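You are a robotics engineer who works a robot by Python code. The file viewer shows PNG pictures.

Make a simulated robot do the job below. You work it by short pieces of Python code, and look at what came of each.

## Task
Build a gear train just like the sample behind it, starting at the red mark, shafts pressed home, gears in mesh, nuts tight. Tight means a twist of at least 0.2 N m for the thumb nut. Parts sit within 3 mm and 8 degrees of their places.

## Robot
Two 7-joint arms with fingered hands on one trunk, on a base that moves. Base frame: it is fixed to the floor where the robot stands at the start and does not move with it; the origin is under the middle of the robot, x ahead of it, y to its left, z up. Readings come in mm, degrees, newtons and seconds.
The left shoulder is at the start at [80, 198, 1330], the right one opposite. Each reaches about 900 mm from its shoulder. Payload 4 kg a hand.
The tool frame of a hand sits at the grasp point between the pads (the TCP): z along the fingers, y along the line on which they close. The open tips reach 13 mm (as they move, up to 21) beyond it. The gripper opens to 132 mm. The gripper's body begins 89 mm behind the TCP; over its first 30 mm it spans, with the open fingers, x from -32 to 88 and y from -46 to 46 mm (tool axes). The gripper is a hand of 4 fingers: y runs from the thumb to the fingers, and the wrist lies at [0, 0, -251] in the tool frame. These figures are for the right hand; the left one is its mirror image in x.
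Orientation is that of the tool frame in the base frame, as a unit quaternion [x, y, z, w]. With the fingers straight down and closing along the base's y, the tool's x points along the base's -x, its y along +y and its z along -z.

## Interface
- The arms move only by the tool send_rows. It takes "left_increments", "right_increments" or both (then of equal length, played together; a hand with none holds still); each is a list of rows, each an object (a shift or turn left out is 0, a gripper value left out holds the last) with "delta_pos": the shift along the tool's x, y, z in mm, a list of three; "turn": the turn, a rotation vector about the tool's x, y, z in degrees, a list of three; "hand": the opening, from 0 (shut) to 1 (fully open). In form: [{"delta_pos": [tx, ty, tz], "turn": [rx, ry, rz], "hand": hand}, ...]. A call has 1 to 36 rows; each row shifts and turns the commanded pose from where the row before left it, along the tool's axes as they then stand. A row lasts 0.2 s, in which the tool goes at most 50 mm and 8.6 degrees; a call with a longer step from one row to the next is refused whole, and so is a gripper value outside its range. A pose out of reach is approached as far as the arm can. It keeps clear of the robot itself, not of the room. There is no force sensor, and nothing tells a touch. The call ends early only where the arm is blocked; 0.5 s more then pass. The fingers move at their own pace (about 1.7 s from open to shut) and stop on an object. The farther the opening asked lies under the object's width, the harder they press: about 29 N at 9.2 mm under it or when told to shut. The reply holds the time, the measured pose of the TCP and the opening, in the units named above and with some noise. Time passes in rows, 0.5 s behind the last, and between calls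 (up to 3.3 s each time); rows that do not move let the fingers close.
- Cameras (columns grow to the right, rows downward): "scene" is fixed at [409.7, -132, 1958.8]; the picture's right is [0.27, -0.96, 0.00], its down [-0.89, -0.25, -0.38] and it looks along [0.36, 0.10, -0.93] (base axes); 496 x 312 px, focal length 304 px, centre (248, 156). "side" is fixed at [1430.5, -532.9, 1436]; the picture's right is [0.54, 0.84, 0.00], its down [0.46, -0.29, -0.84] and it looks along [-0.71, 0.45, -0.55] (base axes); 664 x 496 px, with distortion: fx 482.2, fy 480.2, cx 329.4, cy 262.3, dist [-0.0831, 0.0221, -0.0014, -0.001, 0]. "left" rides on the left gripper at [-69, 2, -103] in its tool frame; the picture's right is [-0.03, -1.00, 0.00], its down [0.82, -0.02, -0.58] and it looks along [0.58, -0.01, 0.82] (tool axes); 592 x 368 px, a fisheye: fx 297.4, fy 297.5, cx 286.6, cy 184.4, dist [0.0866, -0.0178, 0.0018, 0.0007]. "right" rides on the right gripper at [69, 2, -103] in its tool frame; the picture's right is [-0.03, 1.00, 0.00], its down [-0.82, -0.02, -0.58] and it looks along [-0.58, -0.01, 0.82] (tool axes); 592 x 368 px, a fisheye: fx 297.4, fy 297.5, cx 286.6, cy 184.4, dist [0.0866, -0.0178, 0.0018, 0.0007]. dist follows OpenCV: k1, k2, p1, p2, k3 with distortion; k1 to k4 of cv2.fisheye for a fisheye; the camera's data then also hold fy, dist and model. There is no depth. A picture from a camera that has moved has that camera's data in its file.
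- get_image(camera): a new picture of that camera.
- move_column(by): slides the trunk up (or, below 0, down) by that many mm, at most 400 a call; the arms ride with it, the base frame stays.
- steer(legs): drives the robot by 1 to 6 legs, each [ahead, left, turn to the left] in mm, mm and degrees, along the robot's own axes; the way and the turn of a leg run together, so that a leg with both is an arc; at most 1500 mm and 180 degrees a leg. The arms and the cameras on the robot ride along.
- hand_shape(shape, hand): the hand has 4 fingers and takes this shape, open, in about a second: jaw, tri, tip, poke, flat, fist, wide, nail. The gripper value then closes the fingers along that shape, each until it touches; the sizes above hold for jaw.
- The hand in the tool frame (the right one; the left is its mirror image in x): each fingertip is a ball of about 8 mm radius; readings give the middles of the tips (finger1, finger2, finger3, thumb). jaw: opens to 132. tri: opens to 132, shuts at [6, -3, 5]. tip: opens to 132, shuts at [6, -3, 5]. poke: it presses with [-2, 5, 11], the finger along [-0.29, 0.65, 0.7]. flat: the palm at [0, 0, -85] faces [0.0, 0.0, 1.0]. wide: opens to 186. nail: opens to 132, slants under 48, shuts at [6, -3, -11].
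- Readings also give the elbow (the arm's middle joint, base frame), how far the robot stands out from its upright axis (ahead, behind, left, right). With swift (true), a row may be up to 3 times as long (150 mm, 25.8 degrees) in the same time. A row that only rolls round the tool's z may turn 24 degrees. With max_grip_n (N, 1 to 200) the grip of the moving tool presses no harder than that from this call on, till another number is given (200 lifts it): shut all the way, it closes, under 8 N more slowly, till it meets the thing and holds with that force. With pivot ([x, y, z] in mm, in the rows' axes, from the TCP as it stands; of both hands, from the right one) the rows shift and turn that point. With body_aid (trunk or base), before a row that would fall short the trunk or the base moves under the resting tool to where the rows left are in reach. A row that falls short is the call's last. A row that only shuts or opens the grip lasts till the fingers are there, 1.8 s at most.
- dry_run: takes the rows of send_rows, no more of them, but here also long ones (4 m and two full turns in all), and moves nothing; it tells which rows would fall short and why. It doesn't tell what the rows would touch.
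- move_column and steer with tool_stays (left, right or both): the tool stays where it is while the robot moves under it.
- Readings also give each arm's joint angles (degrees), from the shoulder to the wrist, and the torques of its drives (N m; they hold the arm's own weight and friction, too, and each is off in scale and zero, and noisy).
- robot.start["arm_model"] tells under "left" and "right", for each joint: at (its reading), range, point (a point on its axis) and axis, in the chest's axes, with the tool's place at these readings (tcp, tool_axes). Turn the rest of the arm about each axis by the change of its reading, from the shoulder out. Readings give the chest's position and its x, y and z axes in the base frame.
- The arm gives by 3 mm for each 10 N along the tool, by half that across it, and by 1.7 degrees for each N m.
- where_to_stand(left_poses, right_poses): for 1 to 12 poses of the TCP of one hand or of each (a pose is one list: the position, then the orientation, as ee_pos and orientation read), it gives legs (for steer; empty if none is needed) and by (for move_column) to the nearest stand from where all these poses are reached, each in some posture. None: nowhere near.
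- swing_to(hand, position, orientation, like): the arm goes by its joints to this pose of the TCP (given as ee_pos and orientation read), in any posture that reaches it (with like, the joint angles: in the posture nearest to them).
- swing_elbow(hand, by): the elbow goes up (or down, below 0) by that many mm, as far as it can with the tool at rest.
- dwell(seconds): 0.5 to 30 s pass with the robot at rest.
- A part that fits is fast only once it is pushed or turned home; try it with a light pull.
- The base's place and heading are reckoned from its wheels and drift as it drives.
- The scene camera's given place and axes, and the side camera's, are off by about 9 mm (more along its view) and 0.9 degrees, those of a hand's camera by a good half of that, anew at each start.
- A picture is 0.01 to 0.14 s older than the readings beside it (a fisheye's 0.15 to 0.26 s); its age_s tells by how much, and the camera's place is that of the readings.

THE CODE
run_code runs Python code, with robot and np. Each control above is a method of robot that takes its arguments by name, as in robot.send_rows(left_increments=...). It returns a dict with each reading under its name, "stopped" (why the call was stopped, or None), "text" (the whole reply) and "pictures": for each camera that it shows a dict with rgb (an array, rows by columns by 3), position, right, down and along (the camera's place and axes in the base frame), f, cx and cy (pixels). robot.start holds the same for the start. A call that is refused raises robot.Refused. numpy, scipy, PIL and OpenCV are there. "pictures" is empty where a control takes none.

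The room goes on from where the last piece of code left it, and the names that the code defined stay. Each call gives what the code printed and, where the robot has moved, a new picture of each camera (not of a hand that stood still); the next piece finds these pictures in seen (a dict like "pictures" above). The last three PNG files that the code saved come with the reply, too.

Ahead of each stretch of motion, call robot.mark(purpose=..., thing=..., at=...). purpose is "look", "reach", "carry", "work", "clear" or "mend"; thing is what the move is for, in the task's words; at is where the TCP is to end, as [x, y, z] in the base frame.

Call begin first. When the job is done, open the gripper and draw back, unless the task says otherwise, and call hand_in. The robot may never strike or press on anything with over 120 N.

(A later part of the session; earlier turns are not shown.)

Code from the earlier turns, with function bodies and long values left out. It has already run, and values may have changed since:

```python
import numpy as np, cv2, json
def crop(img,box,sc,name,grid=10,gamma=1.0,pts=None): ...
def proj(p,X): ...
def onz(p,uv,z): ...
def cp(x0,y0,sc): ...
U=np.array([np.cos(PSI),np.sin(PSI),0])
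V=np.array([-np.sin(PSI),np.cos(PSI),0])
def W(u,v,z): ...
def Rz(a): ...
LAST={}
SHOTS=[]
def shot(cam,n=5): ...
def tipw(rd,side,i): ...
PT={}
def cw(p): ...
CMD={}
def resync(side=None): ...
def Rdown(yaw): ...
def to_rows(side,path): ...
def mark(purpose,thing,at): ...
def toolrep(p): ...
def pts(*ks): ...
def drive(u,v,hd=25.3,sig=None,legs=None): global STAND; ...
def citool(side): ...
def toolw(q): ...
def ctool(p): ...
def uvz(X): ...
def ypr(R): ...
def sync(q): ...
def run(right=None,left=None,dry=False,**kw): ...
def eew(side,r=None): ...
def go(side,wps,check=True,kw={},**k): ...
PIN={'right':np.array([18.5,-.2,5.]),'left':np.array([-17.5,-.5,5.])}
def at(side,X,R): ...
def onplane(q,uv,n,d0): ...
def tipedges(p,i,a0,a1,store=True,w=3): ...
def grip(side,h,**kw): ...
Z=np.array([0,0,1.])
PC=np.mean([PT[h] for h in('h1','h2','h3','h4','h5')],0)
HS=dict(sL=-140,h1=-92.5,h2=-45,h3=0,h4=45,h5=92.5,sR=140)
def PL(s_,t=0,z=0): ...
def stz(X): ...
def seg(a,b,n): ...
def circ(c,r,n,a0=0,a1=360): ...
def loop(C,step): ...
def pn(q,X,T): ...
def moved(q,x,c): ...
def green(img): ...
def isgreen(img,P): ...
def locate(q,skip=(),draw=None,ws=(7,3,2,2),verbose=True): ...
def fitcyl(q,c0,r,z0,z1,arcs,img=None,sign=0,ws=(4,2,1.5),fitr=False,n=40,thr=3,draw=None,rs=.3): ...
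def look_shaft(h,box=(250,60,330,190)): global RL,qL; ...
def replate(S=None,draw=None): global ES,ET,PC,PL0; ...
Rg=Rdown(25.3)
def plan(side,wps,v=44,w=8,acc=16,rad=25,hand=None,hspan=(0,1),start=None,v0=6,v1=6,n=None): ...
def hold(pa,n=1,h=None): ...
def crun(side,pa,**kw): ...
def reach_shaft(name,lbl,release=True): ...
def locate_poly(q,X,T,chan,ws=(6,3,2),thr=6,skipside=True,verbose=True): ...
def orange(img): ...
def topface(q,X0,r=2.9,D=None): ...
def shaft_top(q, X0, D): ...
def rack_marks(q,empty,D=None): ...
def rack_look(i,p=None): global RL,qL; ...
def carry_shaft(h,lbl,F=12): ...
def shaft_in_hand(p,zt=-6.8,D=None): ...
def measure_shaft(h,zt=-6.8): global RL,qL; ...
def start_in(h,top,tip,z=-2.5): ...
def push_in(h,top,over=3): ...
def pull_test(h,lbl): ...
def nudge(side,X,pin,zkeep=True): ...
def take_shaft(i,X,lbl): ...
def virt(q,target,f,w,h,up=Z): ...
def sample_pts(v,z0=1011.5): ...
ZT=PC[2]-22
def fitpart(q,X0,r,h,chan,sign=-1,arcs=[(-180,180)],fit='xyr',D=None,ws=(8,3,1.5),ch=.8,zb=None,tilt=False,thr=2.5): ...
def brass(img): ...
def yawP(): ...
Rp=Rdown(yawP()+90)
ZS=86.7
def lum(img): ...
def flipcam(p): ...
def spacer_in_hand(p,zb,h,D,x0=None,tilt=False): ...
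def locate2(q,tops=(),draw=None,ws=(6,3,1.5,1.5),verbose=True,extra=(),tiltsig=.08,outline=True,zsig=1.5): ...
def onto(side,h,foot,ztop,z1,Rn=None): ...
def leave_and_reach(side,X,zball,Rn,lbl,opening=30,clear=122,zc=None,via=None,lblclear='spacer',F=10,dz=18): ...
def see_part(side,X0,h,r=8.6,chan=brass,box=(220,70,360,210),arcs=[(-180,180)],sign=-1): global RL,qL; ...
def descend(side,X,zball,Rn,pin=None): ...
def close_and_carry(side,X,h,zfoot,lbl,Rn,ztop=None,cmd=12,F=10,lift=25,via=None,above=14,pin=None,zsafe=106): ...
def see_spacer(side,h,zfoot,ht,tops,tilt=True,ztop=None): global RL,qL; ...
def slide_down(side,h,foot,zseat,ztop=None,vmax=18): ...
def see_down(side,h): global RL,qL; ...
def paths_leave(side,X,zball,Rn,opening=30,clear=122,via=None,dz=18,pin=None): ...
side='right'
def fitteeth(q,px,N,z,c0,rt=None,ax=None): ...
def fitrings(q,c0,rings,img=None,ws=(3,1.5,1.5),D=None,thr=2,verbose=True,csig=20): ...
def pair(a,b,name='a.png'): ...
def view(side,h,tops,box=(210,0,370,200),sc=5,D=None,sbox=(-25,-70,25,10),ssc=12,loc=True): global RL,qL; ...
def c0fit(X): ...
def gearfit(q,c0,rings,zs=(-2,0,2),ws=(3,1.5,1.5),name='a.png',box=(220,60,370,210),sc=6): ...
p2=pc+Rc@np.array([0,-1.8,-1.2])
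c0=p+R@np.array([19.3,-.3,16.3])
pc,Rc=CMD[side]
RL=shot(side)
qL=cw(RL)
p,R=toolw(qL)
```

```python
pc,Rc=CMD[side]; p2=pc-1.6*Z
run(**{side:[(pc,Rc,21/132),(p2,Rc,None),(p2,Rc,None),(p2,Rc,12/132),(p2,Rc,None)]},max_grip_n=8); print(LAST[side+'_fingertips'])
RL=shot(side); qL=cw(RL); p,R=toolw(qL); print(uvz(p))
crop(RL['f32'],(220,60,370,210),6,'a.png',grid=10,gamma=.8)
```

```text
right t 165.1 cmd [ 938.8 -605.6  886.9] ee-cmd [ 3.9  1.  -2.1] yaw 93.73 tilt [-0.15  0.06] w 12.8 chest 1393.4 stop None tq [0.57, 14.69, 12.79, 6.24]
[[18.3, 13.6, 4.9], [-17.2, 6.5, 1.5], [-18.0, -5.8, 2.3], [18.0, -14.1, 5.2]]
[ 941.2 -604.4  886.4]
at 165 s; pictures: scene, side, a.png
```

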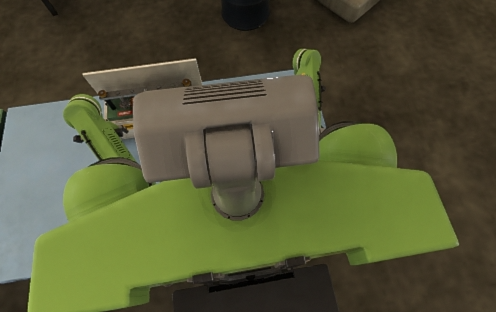

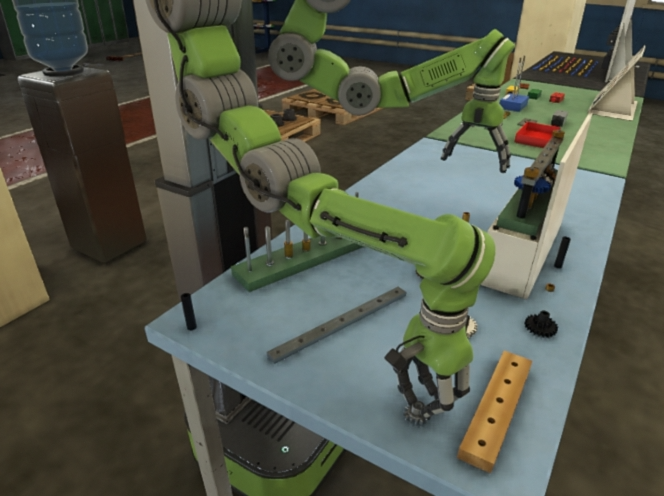

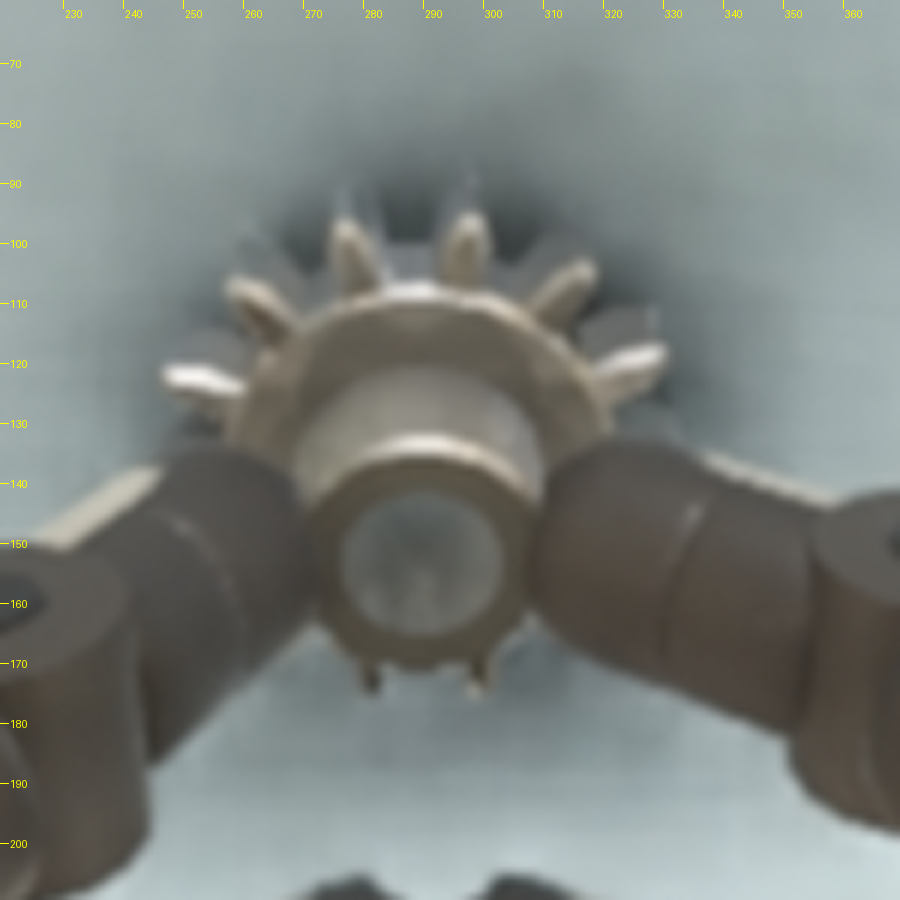

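```python
pc,Rc=CMD[side]; hv=PL(HS['h1'],0,0)-Rp@np.r_[PIN[side][:2],0]; hv[2]=PC[2]+ZS+13+25.5
mark('carry','grey gear',hv-60*Z)
run(**{side:plan(side,[(pc+25*Z,Rc)],v=10,v0=2,v1=8,acc=4)}); print(LAST[side+'_fingertips'])
RL=shot(side); qL=cw(RL); p,R=toolw(qL); print(uvz(p))
crop(RL['f32'],(220,60,370,210),6,'a.png',grid=10,gamma=.8)
```

```text
right t 166.4 cmd [ 938.8 -605.6  911.9] ee-cmd [ 3.5  1.7 -2.3] yaw 93.73 tilt [-0.15  0.06] w 13.0 chest 1393.4 stop None tq [0.31, 14.29, 13.03, 6.65]
[[18.3, 13.6, 4.9], [-17.9, 8.5, 3.5], [-18.1, -6.9, 3.1], [18.4, -15.5, 4.6]]
[ 940.7 -605.1  910.5]
at 166 s; pictures: scene, right, side, a.png
```

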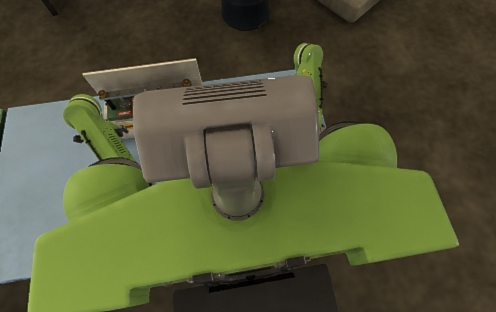

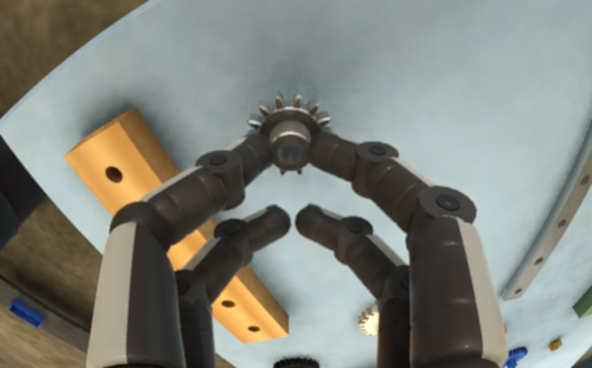

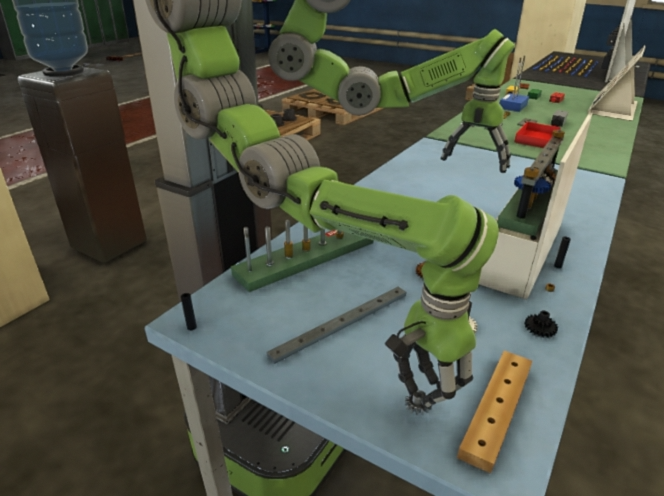

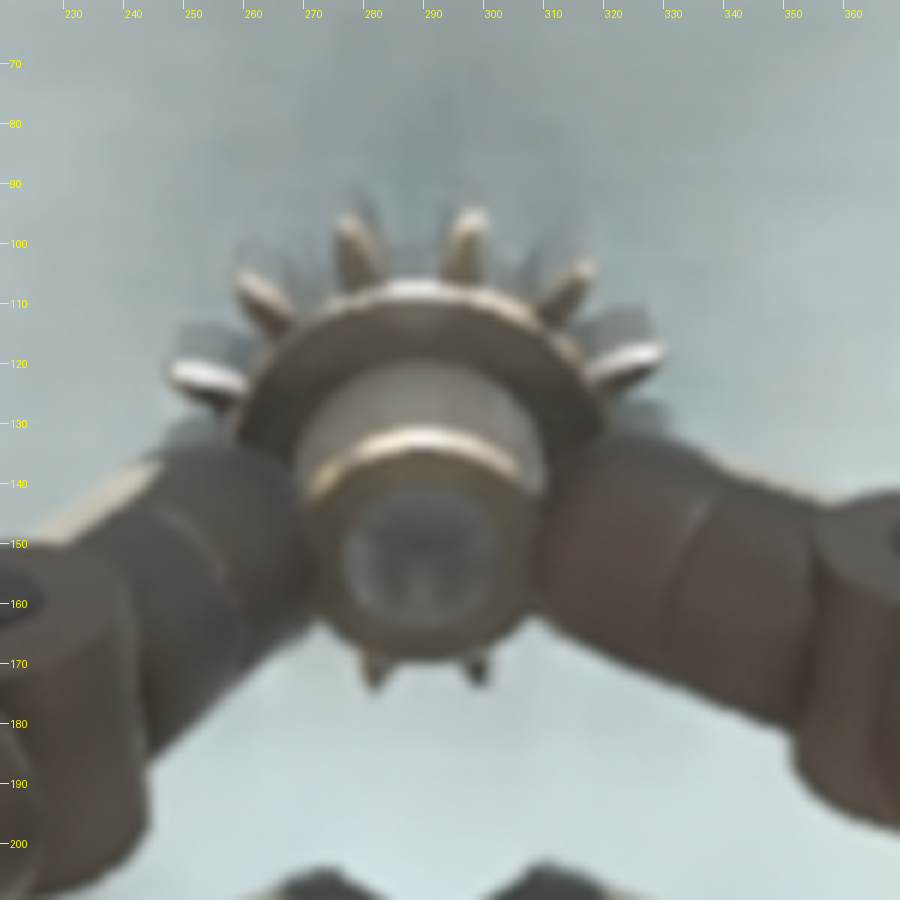

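```python
pc,Rc=CMD[side]; d=pc-hv; d[2]=0; d/=np.linalg.norm(d); zc=PC[2]+106+25.5
wps=[(np.r_[(pc-d*200)[:2],935],Rp),(np.r_[(hv+d*110)[:2],zc],Rp),(np.r_[(hv+d*15)[:2],zc],Rp),(hv,Rp)]
crun(side,hold(plan(side,wps,rad=40,v=38,v0=6,v1=4,acc=7)))
view(side,'h1',('h2',))
```

```text
right t 170.5 cmd [ 594.8 -242.2 1007.1] ee-cmd [ 4.1  0.8 -1.1] yaw 93.73 tilt [-0.11 -0.04] w 12.4 chest 1395.2 stop None tq [0.6, 5.14, 10.99, 6.27]
locate n [30, 52, 28] med [0.09, 0.12, 0.07] shift [1.21 3.11 1.04] [0.   0.07 0.05] bias [ 0.89  0.26 -0.12] sig [0.12 0.06 0.45]
tool [-113.      4.37  126.23] yaw 93.73 tilt [-0.14 -0.05] [[17.9, 15.2, 6.1], [-17.5, 12.0, 6.3], [-18.3, -12.1, 5.5], [18.4, -15.5, 4.6]]
at 170 s; pictures: scene, right, side, a.png
```

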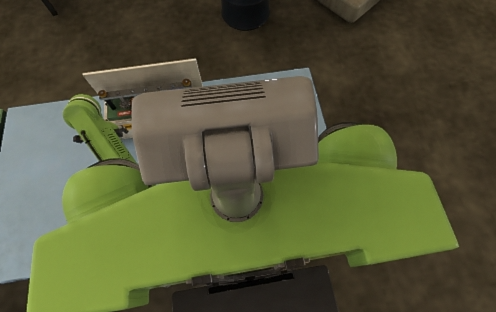

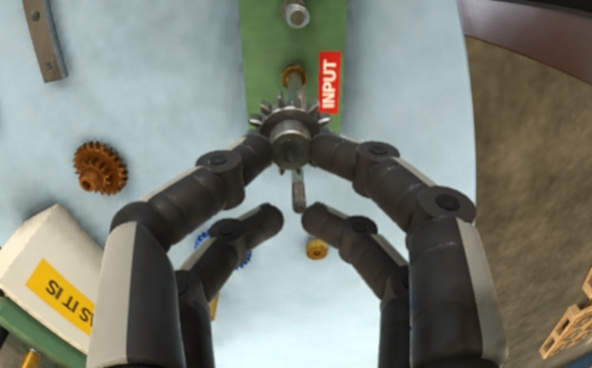

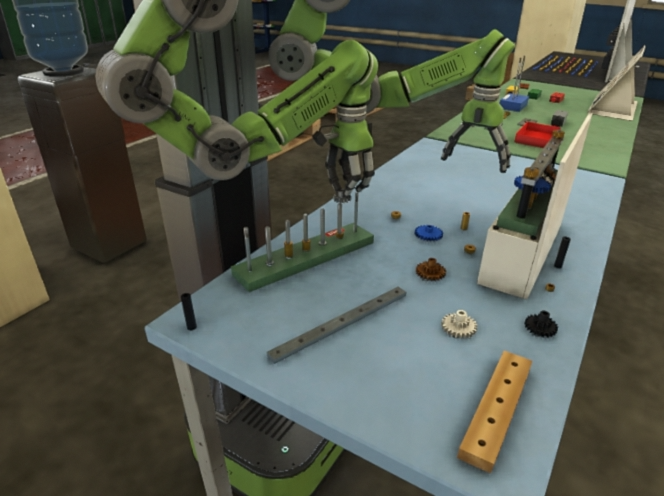

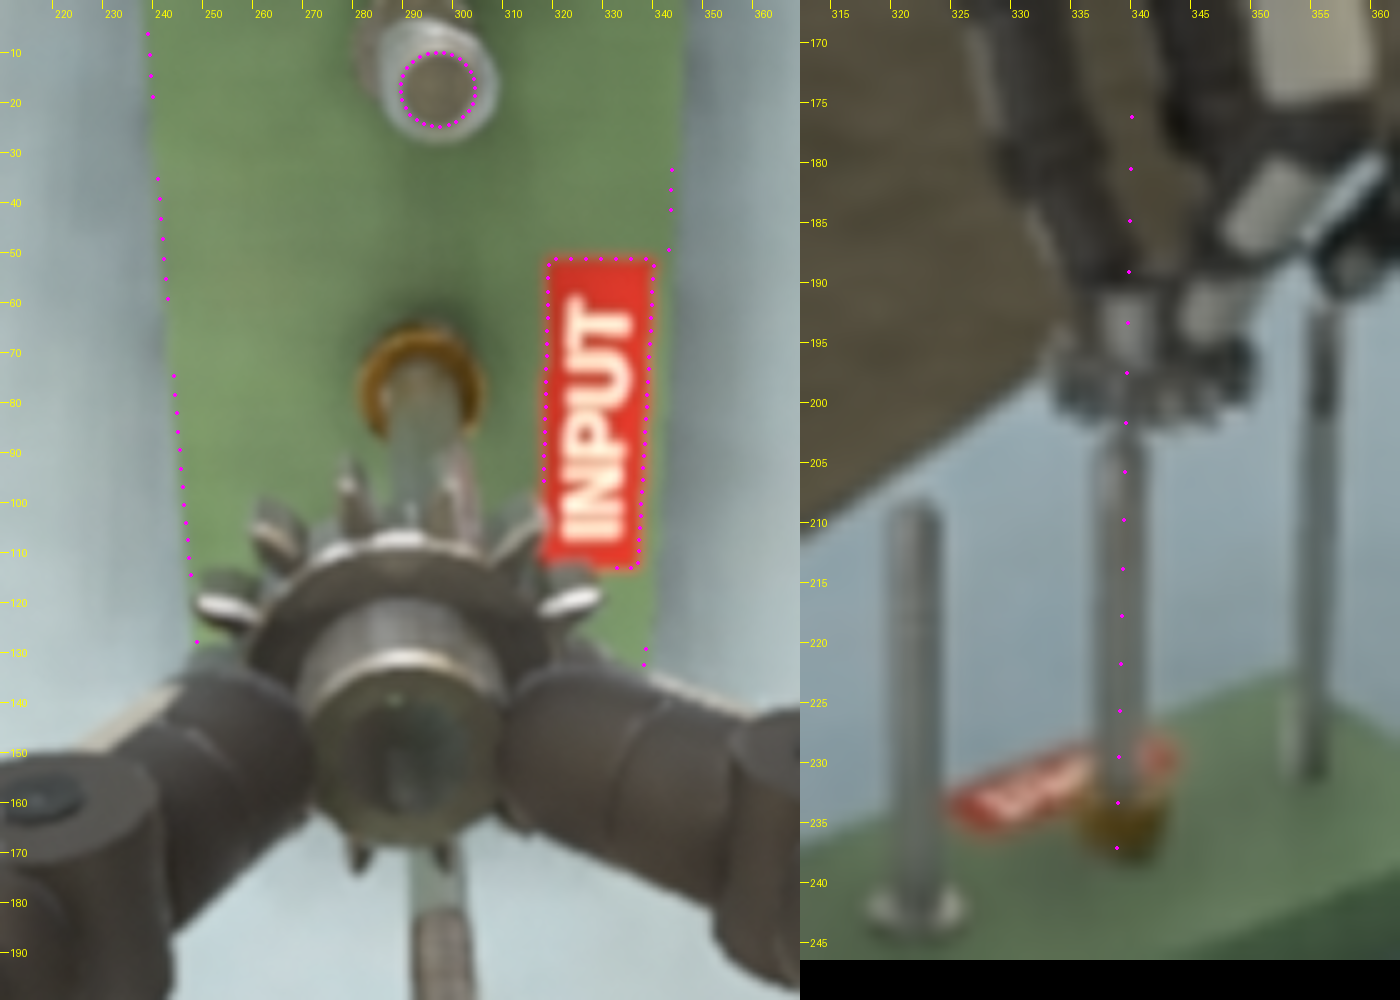

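```python
p,R=toolw(qL)
for zw in (16.3,17.3):
    c0=p+R@np.array([19.3,0.1,zw])
    c=gearfit(qL,c0,[(13.6,1,c0[2],.05,[(-65,-30),(30,65)],0),(5.3,.5,c0[2]+12.5,1,[(-170,-30),(30,170)],0),(9,.5,c0[2],.05,[(-50,50)],0),(8.6,.5,c0[2]+12.5,1,[(140,220)],0)],zs=(0,),ws=(2,1.5,1.5))
    print(stz(c)-[HS['h1'],0,0])
```

```text
rings r [13.56  5.16  8.66  8.58] z [ 991.84 1004.31  991.84 1004.19] n [14, 36, 20, 16] med [0.33, 0.45, 0.11, 0.16]
   dz 0 tool [19.37 -0.08 16.3 ] heights [ 0.  12.5 -0.  12.3]
[ -1.1    4.44 109.96]
rings r [13.71  5.24  8.77  8.62] z [ 990.84 1003.31  990.84 1003.3 ] n [14, 33, 20, 16] med [0.37, 0.39, 0.11, 0.13]
   dz 0 tool [18.85 -0.07 17.3 ] heights [ 0.  12.5 -0.  12.5]
[ -1.62   4.43 108.96]
at 170 s; pictures: a.png
```

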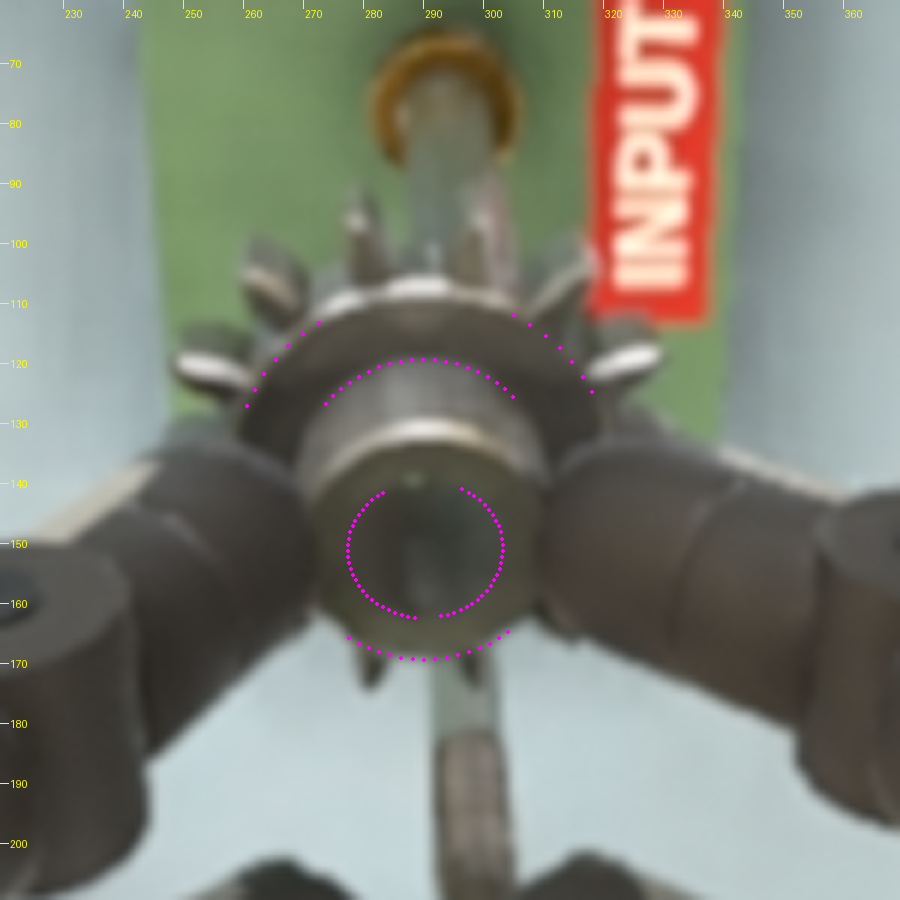

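```python
foot=np.array([18.9,-.07,27.2])
onto(side,'h1',foot,ZS,3.0)
view(side,'h1',('h2',)); p,R=toolw(qL); print(stz(p+R@foot)-[HS['h1'],0,ZS])
c0=p+R@np.array([18.9,0,17.3]); c=gearfit(qL,c0,[(13.6,1,c0[2],.05,[(-65,-30),(30,65)],0),(5.3,.5,c0[2]+12.5,1,[(-170,-30),(30,170)],0),(9,.5,c0[2],.05,[(-50,50)],0),(8.6,.5,c0[2]+12.5,1,[(140,220)],0)],zs=(0,),ws=(2,1.5,1.5),name=None); print(stz(c)-[HS['h1'],0,0])
```

```text
right t 172.3 cmd [ 594.7 -242.2  998.7] ee-cmd [-1.   1.2 -4.2] yaw 93.73 tilt [-0.11 -0.04] w 12.4 chest 1398.2 stop None tq [0.35, 5.31, 11.06, 6.4]
locate n [37, 48, 28] med [0.09, 0.18, 0.13] shift [0.96 2.73 3.41] [0.   0.07 0.05] bias [ 1.03  0.29 -0.2 ] sig [0.11 0.06 0.52]
tool [-110.61    0.24  117.6 ] yaw 93.73 tilt [-0.16 -0.04] [[17.9, 15.2, 6.1], [-17.3, 13.5, 4.8], [-18.3, -12.1, 5.5], [17.6, -15.4, 5.8]]
[0.84 0.26 3.74]
rings r [13.65  5.18  8.72  8.6 ] z [982.22 994.86 982.21 994.54] n [14, 47, 20, 16] med [0.14, 0.16, 0.11, 0.32]
   dz 0 tool [19.06  0.17 17.3 ] heights [ 0.  12.6 -0.  12.3]
[9.9000e-01 4.0000e-02 1.0034e+02]
at 172 s; pictures: scene, right, side, a.png
```

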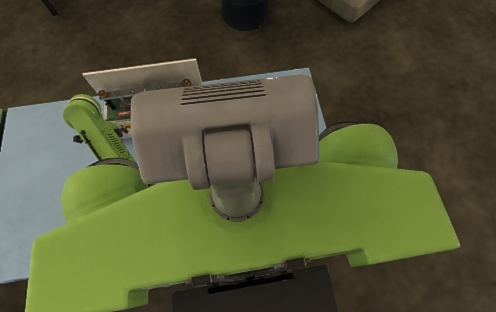

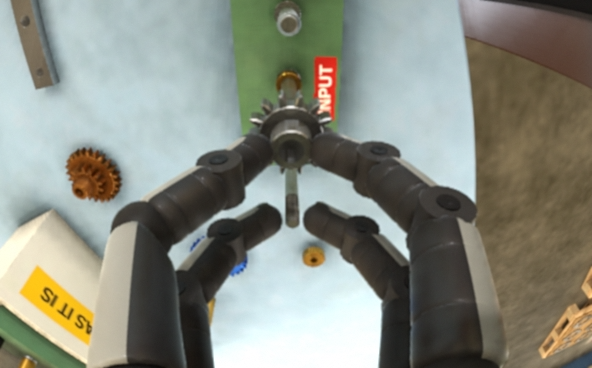

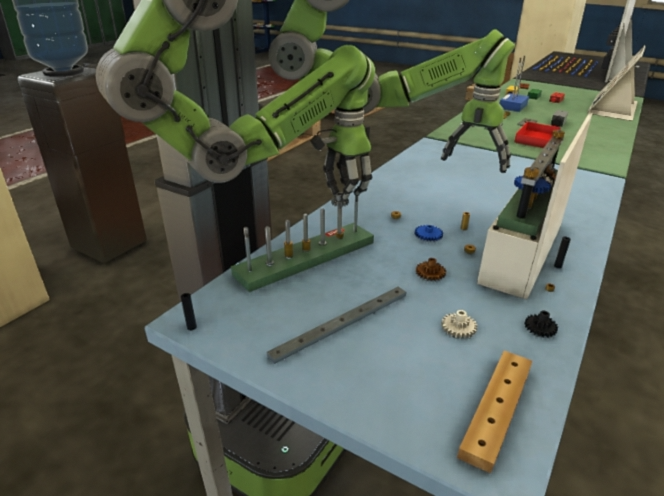

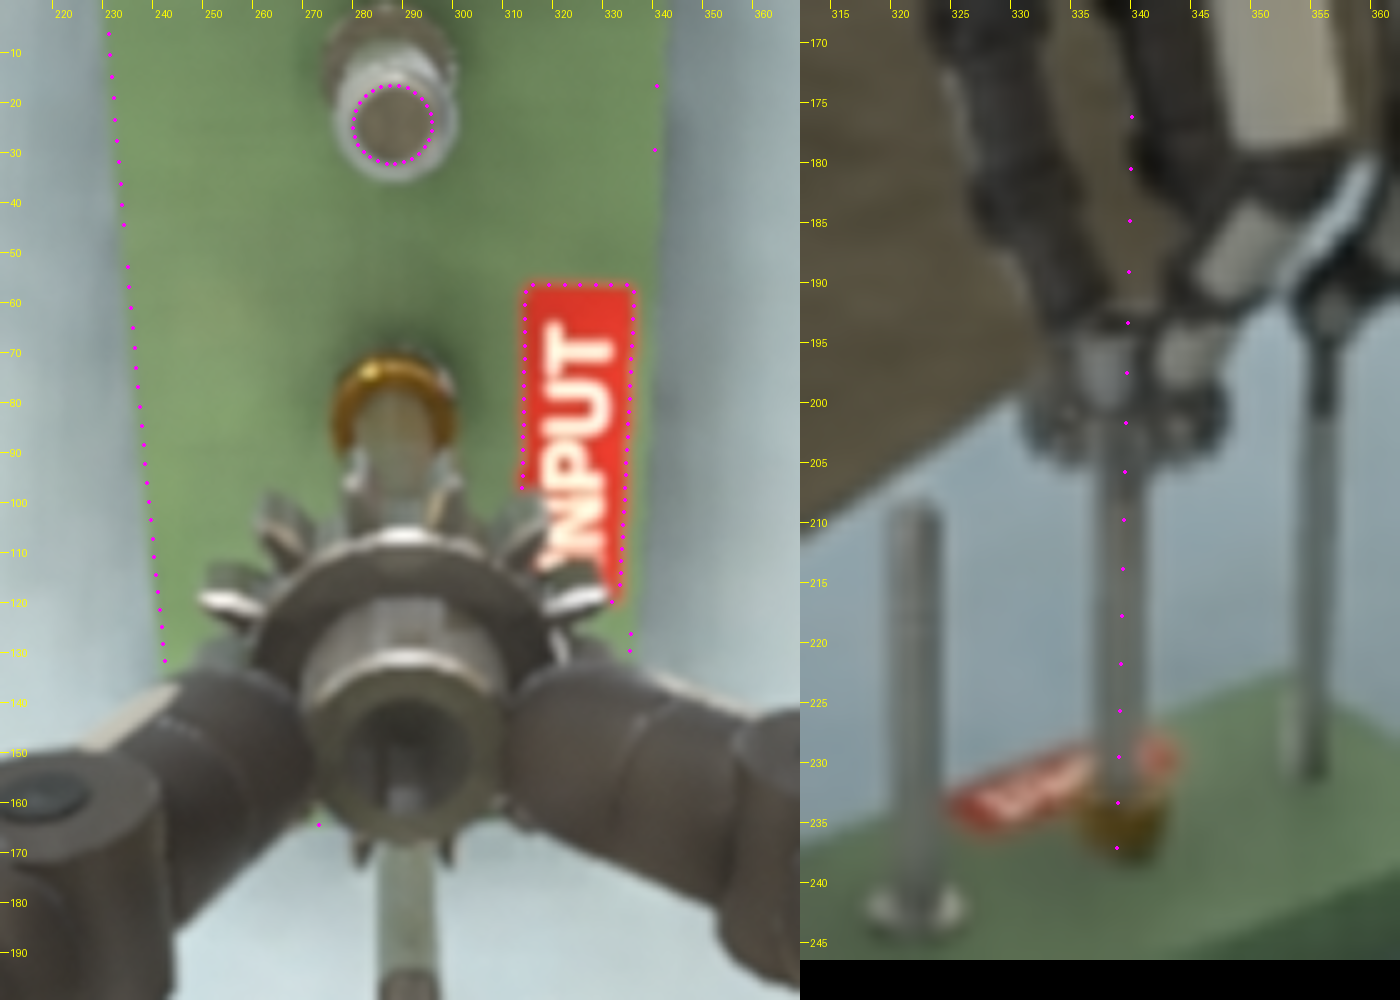

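```python
foot=np.array([19.0,.1,27.2])
slide_down(side,'h1',foot,14.5)
see_down(side,'h1')
```

```text
right t 174.4 cmd [ 595.  -241.3  922.8] ee-cmd [-1.   1.2 -2.2] yaw 93.73 tilt [-0.11 -0.04] w 12.2 chest 1398.3 stop None tq [0.21, 4.25, 8.78, 6.06]
[[17.5, 15.1, 5.0], [-17.4, 12.0, 4.5], [-18.3, -12.1, 5.5], [17.6, -15.4, 5.8]]
at 174 s; pictures: scene, right, side, a.png
```

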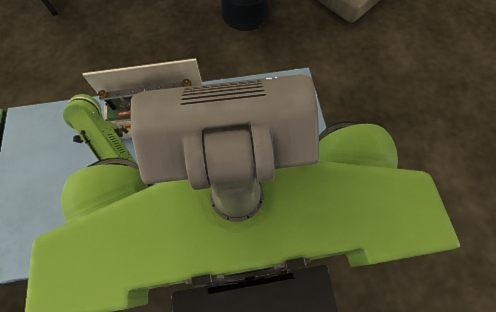

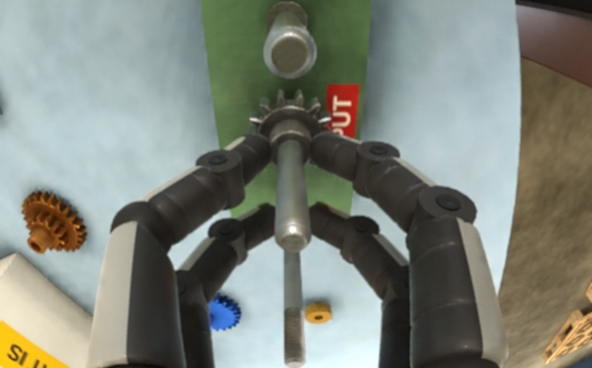

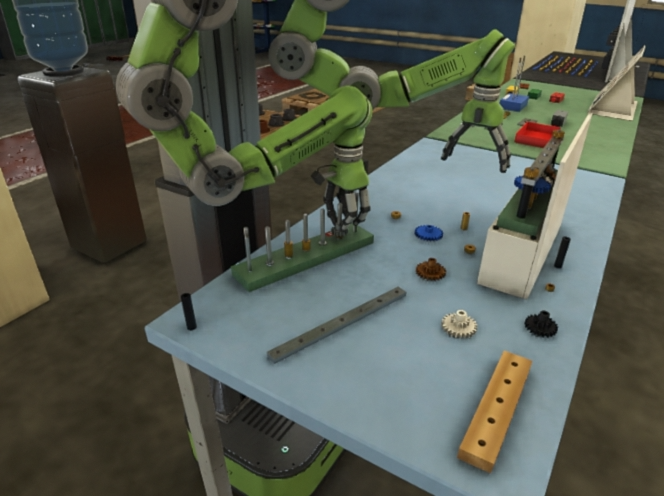

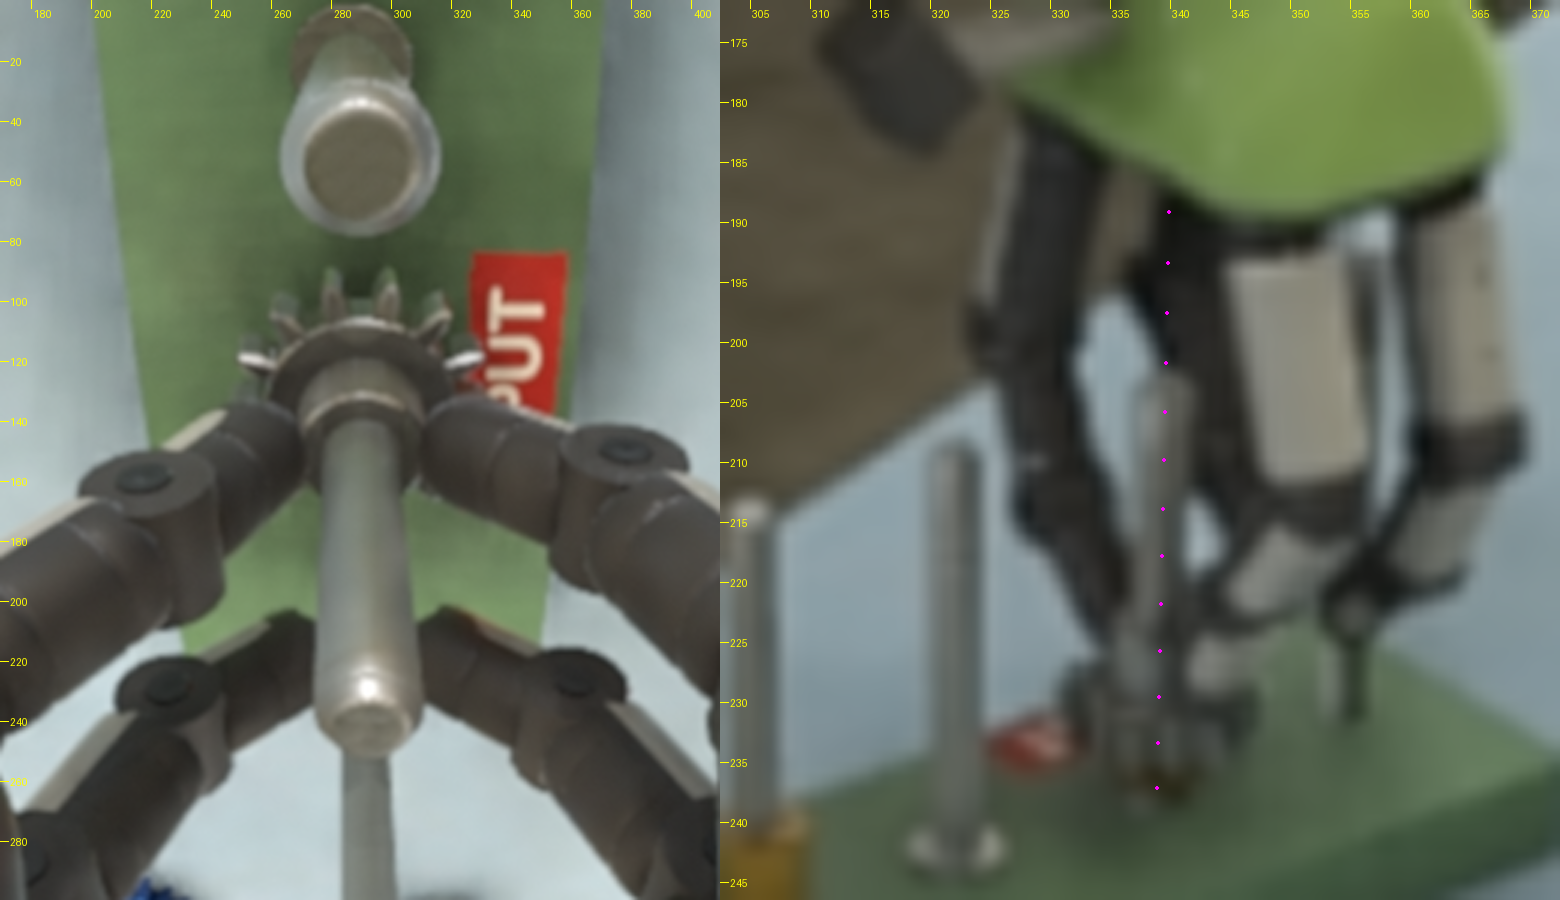

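```python
S=shot('side',12); Sw=cw(S)
crop(S['f32'],(505,200,595,310),11,'a.png',grid=5,gamma=.9)
seen_=set()
for s in SHOTS:
    r=s['read']
    for sd in('left','right'):
        t=np.array(r[sd+'_fingertips'])
        if np.abs(np.abs(t[:,0])-18).max()>3 and (sd,r['t']) not in seen_: seen_.add((sd,r['t'])); print(sd,r['t'],t.tolist(),r[sd+'_width'])
print([k for k in LAST.keys()])
print(LAST['text'])
```

```text
Traceback (most recent call last):
  File "code107", line 5, in <module>
    r=s['read']
      ~^^^^^^^^
KeyError: 'read'
at 174 s; pictures: a.png
```

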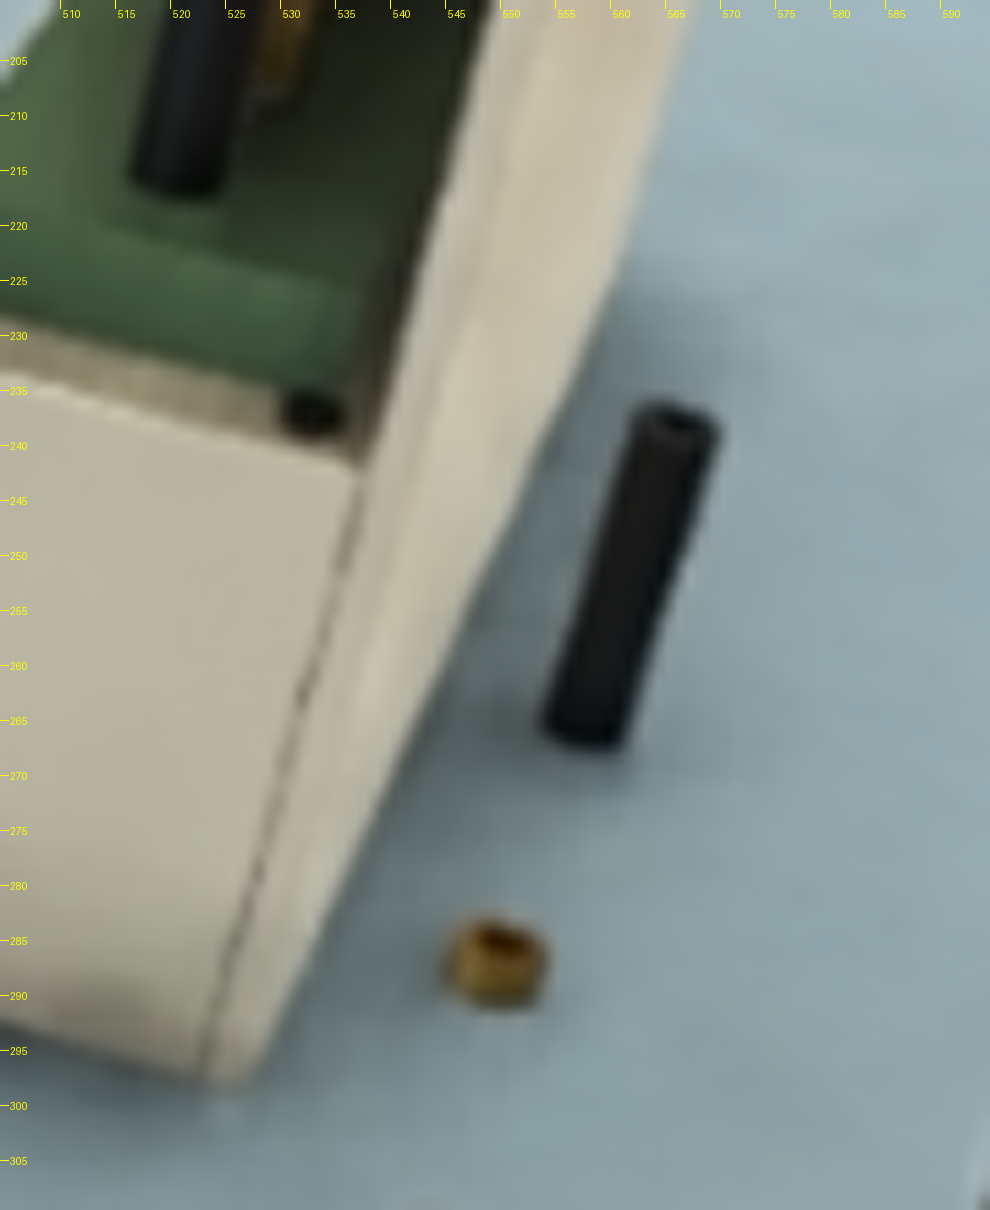

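```python
f=cp(505,200,11)
for n,p_,z in [('wall corner',(250,1088),0),('wall',(362,830),0),('wall',(470,600),0),('wall',(560,400),0),('wall far',(617,270),0),('wall front',(203,1082),0),('sp10b mid',(498,962),5),('post foot',(584,727),0),('post top',(676,424),74)]:
    print(n,uvz(onz(Sw,f(*p_)[None],ZT+z)))
seen_=set()
for s in SHOTS:
    r=s.get('read')
    if not r: continue
    for sd in('left','right'):
        if sd+'_fingertips' not in r: continue
        t=np.array(r[sd+'_fingertips'])
        if np.abs(np.abs(t[:,0])-18).max()>3 and (sd,r['t']) not in seen_: seen_.add((sd,r['t'])); print(sd,r['t'],t.tolist(),r[sd+'_width'])
print(LAST['text'])
```

```text
wall corner [1012.  -236.9  859.9]
wall [1012.3 -138.5  859.9]
wall [1014.3  -36.3  859.9]
wall [1015.6   65.1  859.9]
wall far [1016.3  138.5  859.9]
wall front [1004.1 -239.6  859.9]
sp10b mid [1044.4 -178.9  864.9]
post foot [1044.1  -75.2  859.9]
post top [1043.8  -81.8  933.9]
t: 174.4
left_ee_pos: [691.6, 390.7, 1012.3]
left_orientation: [0.847, -0.532, -0.001, 0.0]
left_width: 131.9
left_shape: jaw
left_fingertips: [[-17.1, 73.5, 5.5], [18.8, 74.2, 4.6], [18.6, -73.7, 5.1], [-17.7, -74.8, 5.1]]
left_joint angles: [27.6, -28.5, 78.9, 63.9, 116.6, 151.8, -90.6]
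left_joint torques: [1.04, 8.36, 11.91, 6.61, -0.3, -0.25, 0.02]
left_elbow: [516.8, 155.3, 1173.0]
right_ee_pos: [648.5, 35.2, 920.6]
right_orientation: [0.732, -0.682, 0.0, 0.001]
right_width: 12.2
right_shape: jaw
right_fingertips: [[17.5, 15.1, 5.0], [-17.4, 12.0, 4.5], [-18.3, -12.1, 5.5], [17.6, -15.4, 5.8]]
right_joint angles: [-63.3, -29.3, 43.9, 96.2, 123.3, 143.7, 27.9]
right_joint torques: [0.21, 4.25, 8.78, 6.06, 0.06, 0.08, 0.04]
right_elbow: [639.5, -263.9, 1097.6]
right joints allow a turn about the tool's z of: [160.0, -220.0]
trunk travel left (down, up): [-805.0, 35.0]
robot x, y, heading: [483.9, -116.8, 25.4]
stands out: [488.0, 275.0, 463.0, 353.0]
chest position: [484.3, -114.4, 1398.3]
chest axes: [[0.9031, 0.4295, -0.001], [-0.4295, 0.9031, -0.0008], [0.0006, 0.0011, 1.0]]
at 174 s; pictures: none, as the robot has not moved
```

```python
PT['sp10b']=W(1044,-180,ZT+10); PT['post2']=W(1044,-79,ZT+74)
for n,p_ in [('dispenser',(107,262)),('dispenser r',(145,237)),('pillar',(48,300)),('pillar2',(0,326))]:
    print(n,uvz(onz(Sw,np.array([p_],float),0)))
print('side cam',uvz(Sw['position']))
Cw=cw(shot('scene',6)); print(proj(Cw,np.array([Sw['position'],np.r_[Sw['position'][:2],0]])))
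def legs_for(poses):
    out=[]
    for (u0,v0,h0),(u1,v1,h1) in zip(poses[:-1],poses[1:]):
        dth=h1-h0; d=Rz(-(h0+dth/2))@np.array([u1-u0,v1-v0,0]); k=np.sinc(np.radians(dth)/2/np.pi); out.append([float(d[0]/k),float(d[1]/k),float(dth)])
    return out
def trace(p0,legs):
    P=[np.array(p0,float)]
    for a,l,t in legs:
        for i in range(60):
            u,v,h=P[-1]; d=Rz(h+t/120)@np.array([a,l,0])/60; P.append(np.array([u+d[0],v+d[1],h+t/60]))
    return np.array(P)
def clearance(P):
    out=[]
    for L in [(475,-658),(1085,-660)]:
        m=1e9
        for u,v,h in P:
            d=np.abs(Rz(-h)@np.array([L[0]-u,L[1]-v,0]))[:2]-275; m=min(m,np.linalg.norm(np.maximum(d,0))-25)
        out.append(round(m))
    return out
poses=[(388,-312,0),(90,-345,0),(640,-1110,90),(1500,-520,180),(1430,-130,180)]
lg=legs_for(poses); P=trace(poses[0],lg); print(np.round(lg),[clearance(P[60*i:60*i+61]) for i in range(len(lg))]); print(P[::15].round())
side='right'; p,R=CMD['right']
RLt=Rdown(205.3)
pr=[(p,R,30/132)]+plan('right',[(np.r_[p[:2],PC[2]+126],R,30),(W(660,-330,1020),Rdown(75)),(W(688,-542,1020),Rg)],rad=20)
pl=plan('left',[(W(688,-82,1020),RLt)],hand=30/132,n=len(pr))
print(len(pr),len(pl),run(right=pr,left=pl,dry=True))
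```

```text
dispenser [-1126.9   151.9     0. ]
dispenser r [-1167.3   455.5     0. ]
pillar [-1083.4  -234.6     0. ]
pillar2 [-1090.3  -477.6     0. ]
side cam [ 1067.6 -1091.5  1432.4]
[[491.81597693 -73.97122534]
 [341.23055187 145.08570106]]
[[ -298.   -33.     0.]
 [ -169. -1033.    90.]
 [ -212. -1139.    90.]
 [   70.  -390.     0.]] [[25, 403], [16, 219], [152, 11], [689, 89]]
[[  388.  -312.     0.]
 [  314.  -320.     0.]
 [  239.  -329.     0.]
 [  165.  -337.     0.]
 [   90.  -345.     0.]
 [   99.  -605.    22.]
 [  207.  -841.    45.]
 [  397. -1019.    68.]
 [  640. -1110.    90.]
 [  928. -1106.   112.]
 [ 1192.  -993.   135.]
 [ 1393.  -787.   158.]
 [ 1500.  -520.   180.]
 [ 1483.  -423.   180.]
 [ 1465.  -325.   180.]
 [ 1448.  -228.   180.]
 [ 1430.  -130.   180.]]
15 15 left hand would fall short: row 7, 8, 9, 10, 11, 12, 13, 15 (row 7: the arm would meet the robot's body; short by 13.0 mm and 7.0 degrees; no clear posture reaches the last pose from here; it does with the base 71.0 mm ahead and 71.0 to the left; it does with the tool turned by [14.0, 6.0, 0.0] degrees about the base axes; with body_aid the robot looks for a place from which the rows are in reach)
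at 174 s; pictures: scene, side
```

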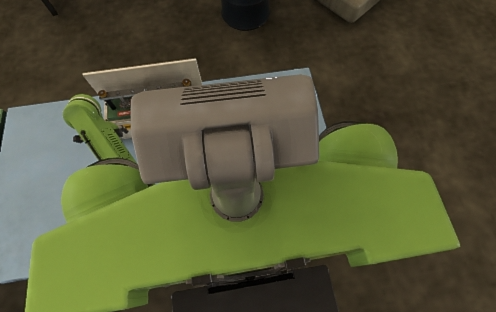

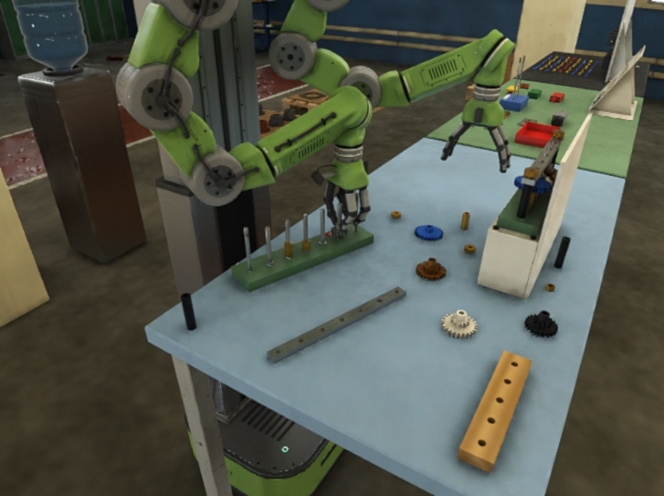

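```python
from scipy.optimize import minimize
def clr(P):
    out=[]
    for L in [(475,-658),(1085,-660)]:
        h=np.radians(P[:,2]); dx=L[0]-P[:,0]; dy=L[1]-P[:,1]; a=np.abs(np.cos(h)*dx+np.sin(h)*dy)-275; b=np.abs(-np.sin(h)*dx+np.cos(h)*dy)-275
        out.append(np.hypot(np.maximum(a,0),np.maximum(b,0))+np.minimum(np.maximum(a,b),0)-25)
    return np.array(out)
def mk(x): return [(388,-312,0),(x[0],-305,0),(x[1],x[2],x[3]),(x[4],x[5],180)]
def cost(x):
    lg=legs_for(mk(x)); P=trace((388,-312,0),lg); c=clr(P[60:])
    return sum(np.hypot(l[0],l[1]) for l in lg)+np.hypot(x[4]-1450,x[5]+130)+20*max(0,75-c[0].min())+20*max(0,100-c[1].min())+20*max(0,x[5]+520)
r=minimize(cost,[60,640,-1180,90,1560,-560],method='Nelder-Mead',options=dict(maxfev=900)); print(r.x.round(),r.fun)
lg=legs_for(mk(r.x)); P=trace((388,-312,0),lg); print(np.round(lg),clr(P[60:]).min(1),clr(P[:60]).min(1)); print(P[::15].round())
p,R=CMD['right']
pr=[(p,R,30/132)]+plan('right',[(np.r_[p[:2],PC[2]+126],R,30),(W(665,-320,1015),Rdown(75)),(W(688,-500,1015),Rg)],rad=20)
print(len(pr),run(right=pr,dry=True))
```

```text
[   36.   500. -1177.    73.  1538.  -540.] 3243.1702468928866
[[ -352.     7.     0.]
 [ -158. -1046.    73.]
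 [ -126. -1408.   107.]] [ 75.00016116 100.01315079] [ 46.         403.26743981]
[[  388.  -312.     0.]
 [  300.  -310.     0.]
 [  212.  -308.     0.]
 [  124.  -307.     0.]
 [   36.  -305.     0.]
 [   39.  -568.    18.]
 [  124.  -818.    37.]
 [  283. -1028.    55.]
 [  500. -1177.    73.]
 [  847. -1229.   100.]
 [ 1179. -1119.   127.]
 [ 1428.  -872.   153.]
 [ 1538.  -540.   180.]]
15 every row is in reach
at 174 s; pictures: scene, side
```

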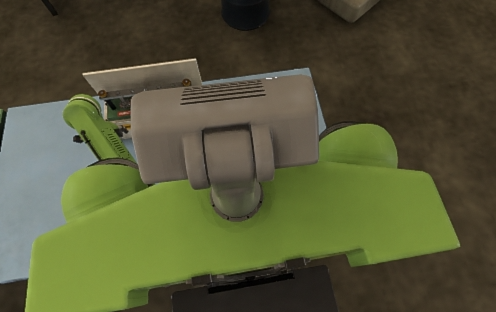

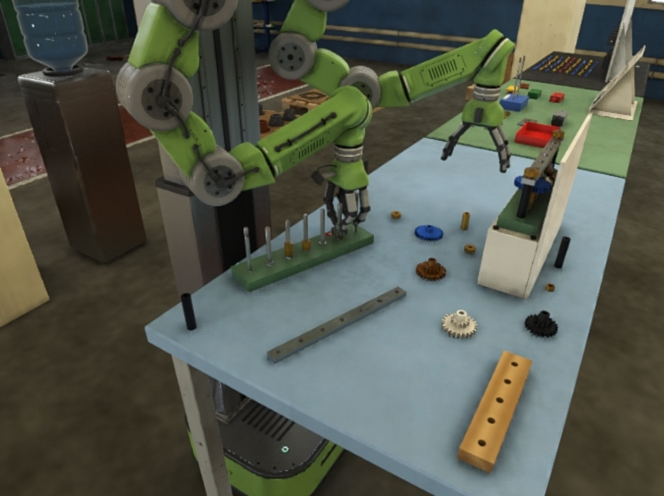

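```python
lgT=lg; Pall=np.r_[P,trace(P[-1],legs_for([tuple(P[-1]),(1440,-130,180)]))]
FP=[]
for u,v,h in Pall[::6]:
    for a,b in [(-275,-275),(-275,0),(-275,275),(275,-275),(275,275)]:
        d=Rz(h)@np.array([a,b,0]); FP.append(W(u+d[0],v+d[1],50))
FP=np.array(FP)
sc0=[s for s in SHOTS if s.get('cam')=='scene']; print(len(sc0),[s.get('stand') for s in sc0])
q=cw(sc0[0]); crop(q['f32'],(0,0,496,312),3,'a.png',grid=50,gamma=.6,pts=proj(q,FP))
hs=[s for s in SHOTS if s.get('cam') in('right','left')]
best=[]
for s in hs:
    q=cw(s); d=FP-q['position']; cs=(d@q['along'])/np.linalg.norm(d,axis=1); Pp=proj(q,FP); ok=(cs>.3)&(Pp[:,0]>0)&(Pp[:,0]<592)&(Pp[:,1]>0)&(Pp[:,1]<368)&(FP@V<-900)&(FP@U<900); best.append(ok.sum())
print(best)
q=cw(hs[int(np.argmax(best))]); d=FP-q['position']; cs=(d@q['along'])/np.linalg.norm(d,axis=1); crop(q['f32'],(0,0,592,368),2,'b.png',grid=50,gamma=.6,pts=proj(q,FP[cs>.3]))
```

```text
4 [1, 0, 2, 2]
[np.int64(35), np.int64(10), np.int64(19), np.int64(30), np.int64(10), np.int64(35), np.int64(3), np.int64(35), np.int64(1), np.int64(1), np.int64(1), np.int64(1), np.int64(1), np.int64(14), np.int64(14), np.int64(11), np.int64(11), np.int64(11), np.int64(11), np.int64(14), np.int64(12), np.int64(12), np.int64(14), np.int64(1), np.int64(1), np.int64(1), np.int64(17), np.int64(17), np.int64(17), np.int64(15), np.int64(17), np.int64(1), np.int64(1), np.int64(1), np.int64(19), np.int64(19), np.int64(19), np.int64(18), np.int64(1), np.int64(1), np.int64(1), np.int64(19), np.int64(19), np.int64(19), np.int64(19), np.int64(1), np.int64(1), np.int64(19), np.int64(19), np.int64(19), np.int64(19), np.int64(19), np.int64(35), np.int64(35), np.int64(2), np.int64(2), np.int64(2), np.int64(2), np.int64(0), np.int64(0), np.int64(0), np.int64(0), np.int64(0), np.int64(0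), np.int64(0), np.int64(0), np.int64(0), np.int64(0), np.int64(0), np.int64(0), np.int64(0), np.int64(0), np.int64(0), np.int64(0), np.int64(0), np.int64(0), np.int64(0), np.int64(0), np.int64(0), np.int64(0), np.int64(0), np.int64(0), np.int64(0), np.int64(0), np.int64(0), np.int64(0)]
at 174 s; pictures: a.png, b.png
```

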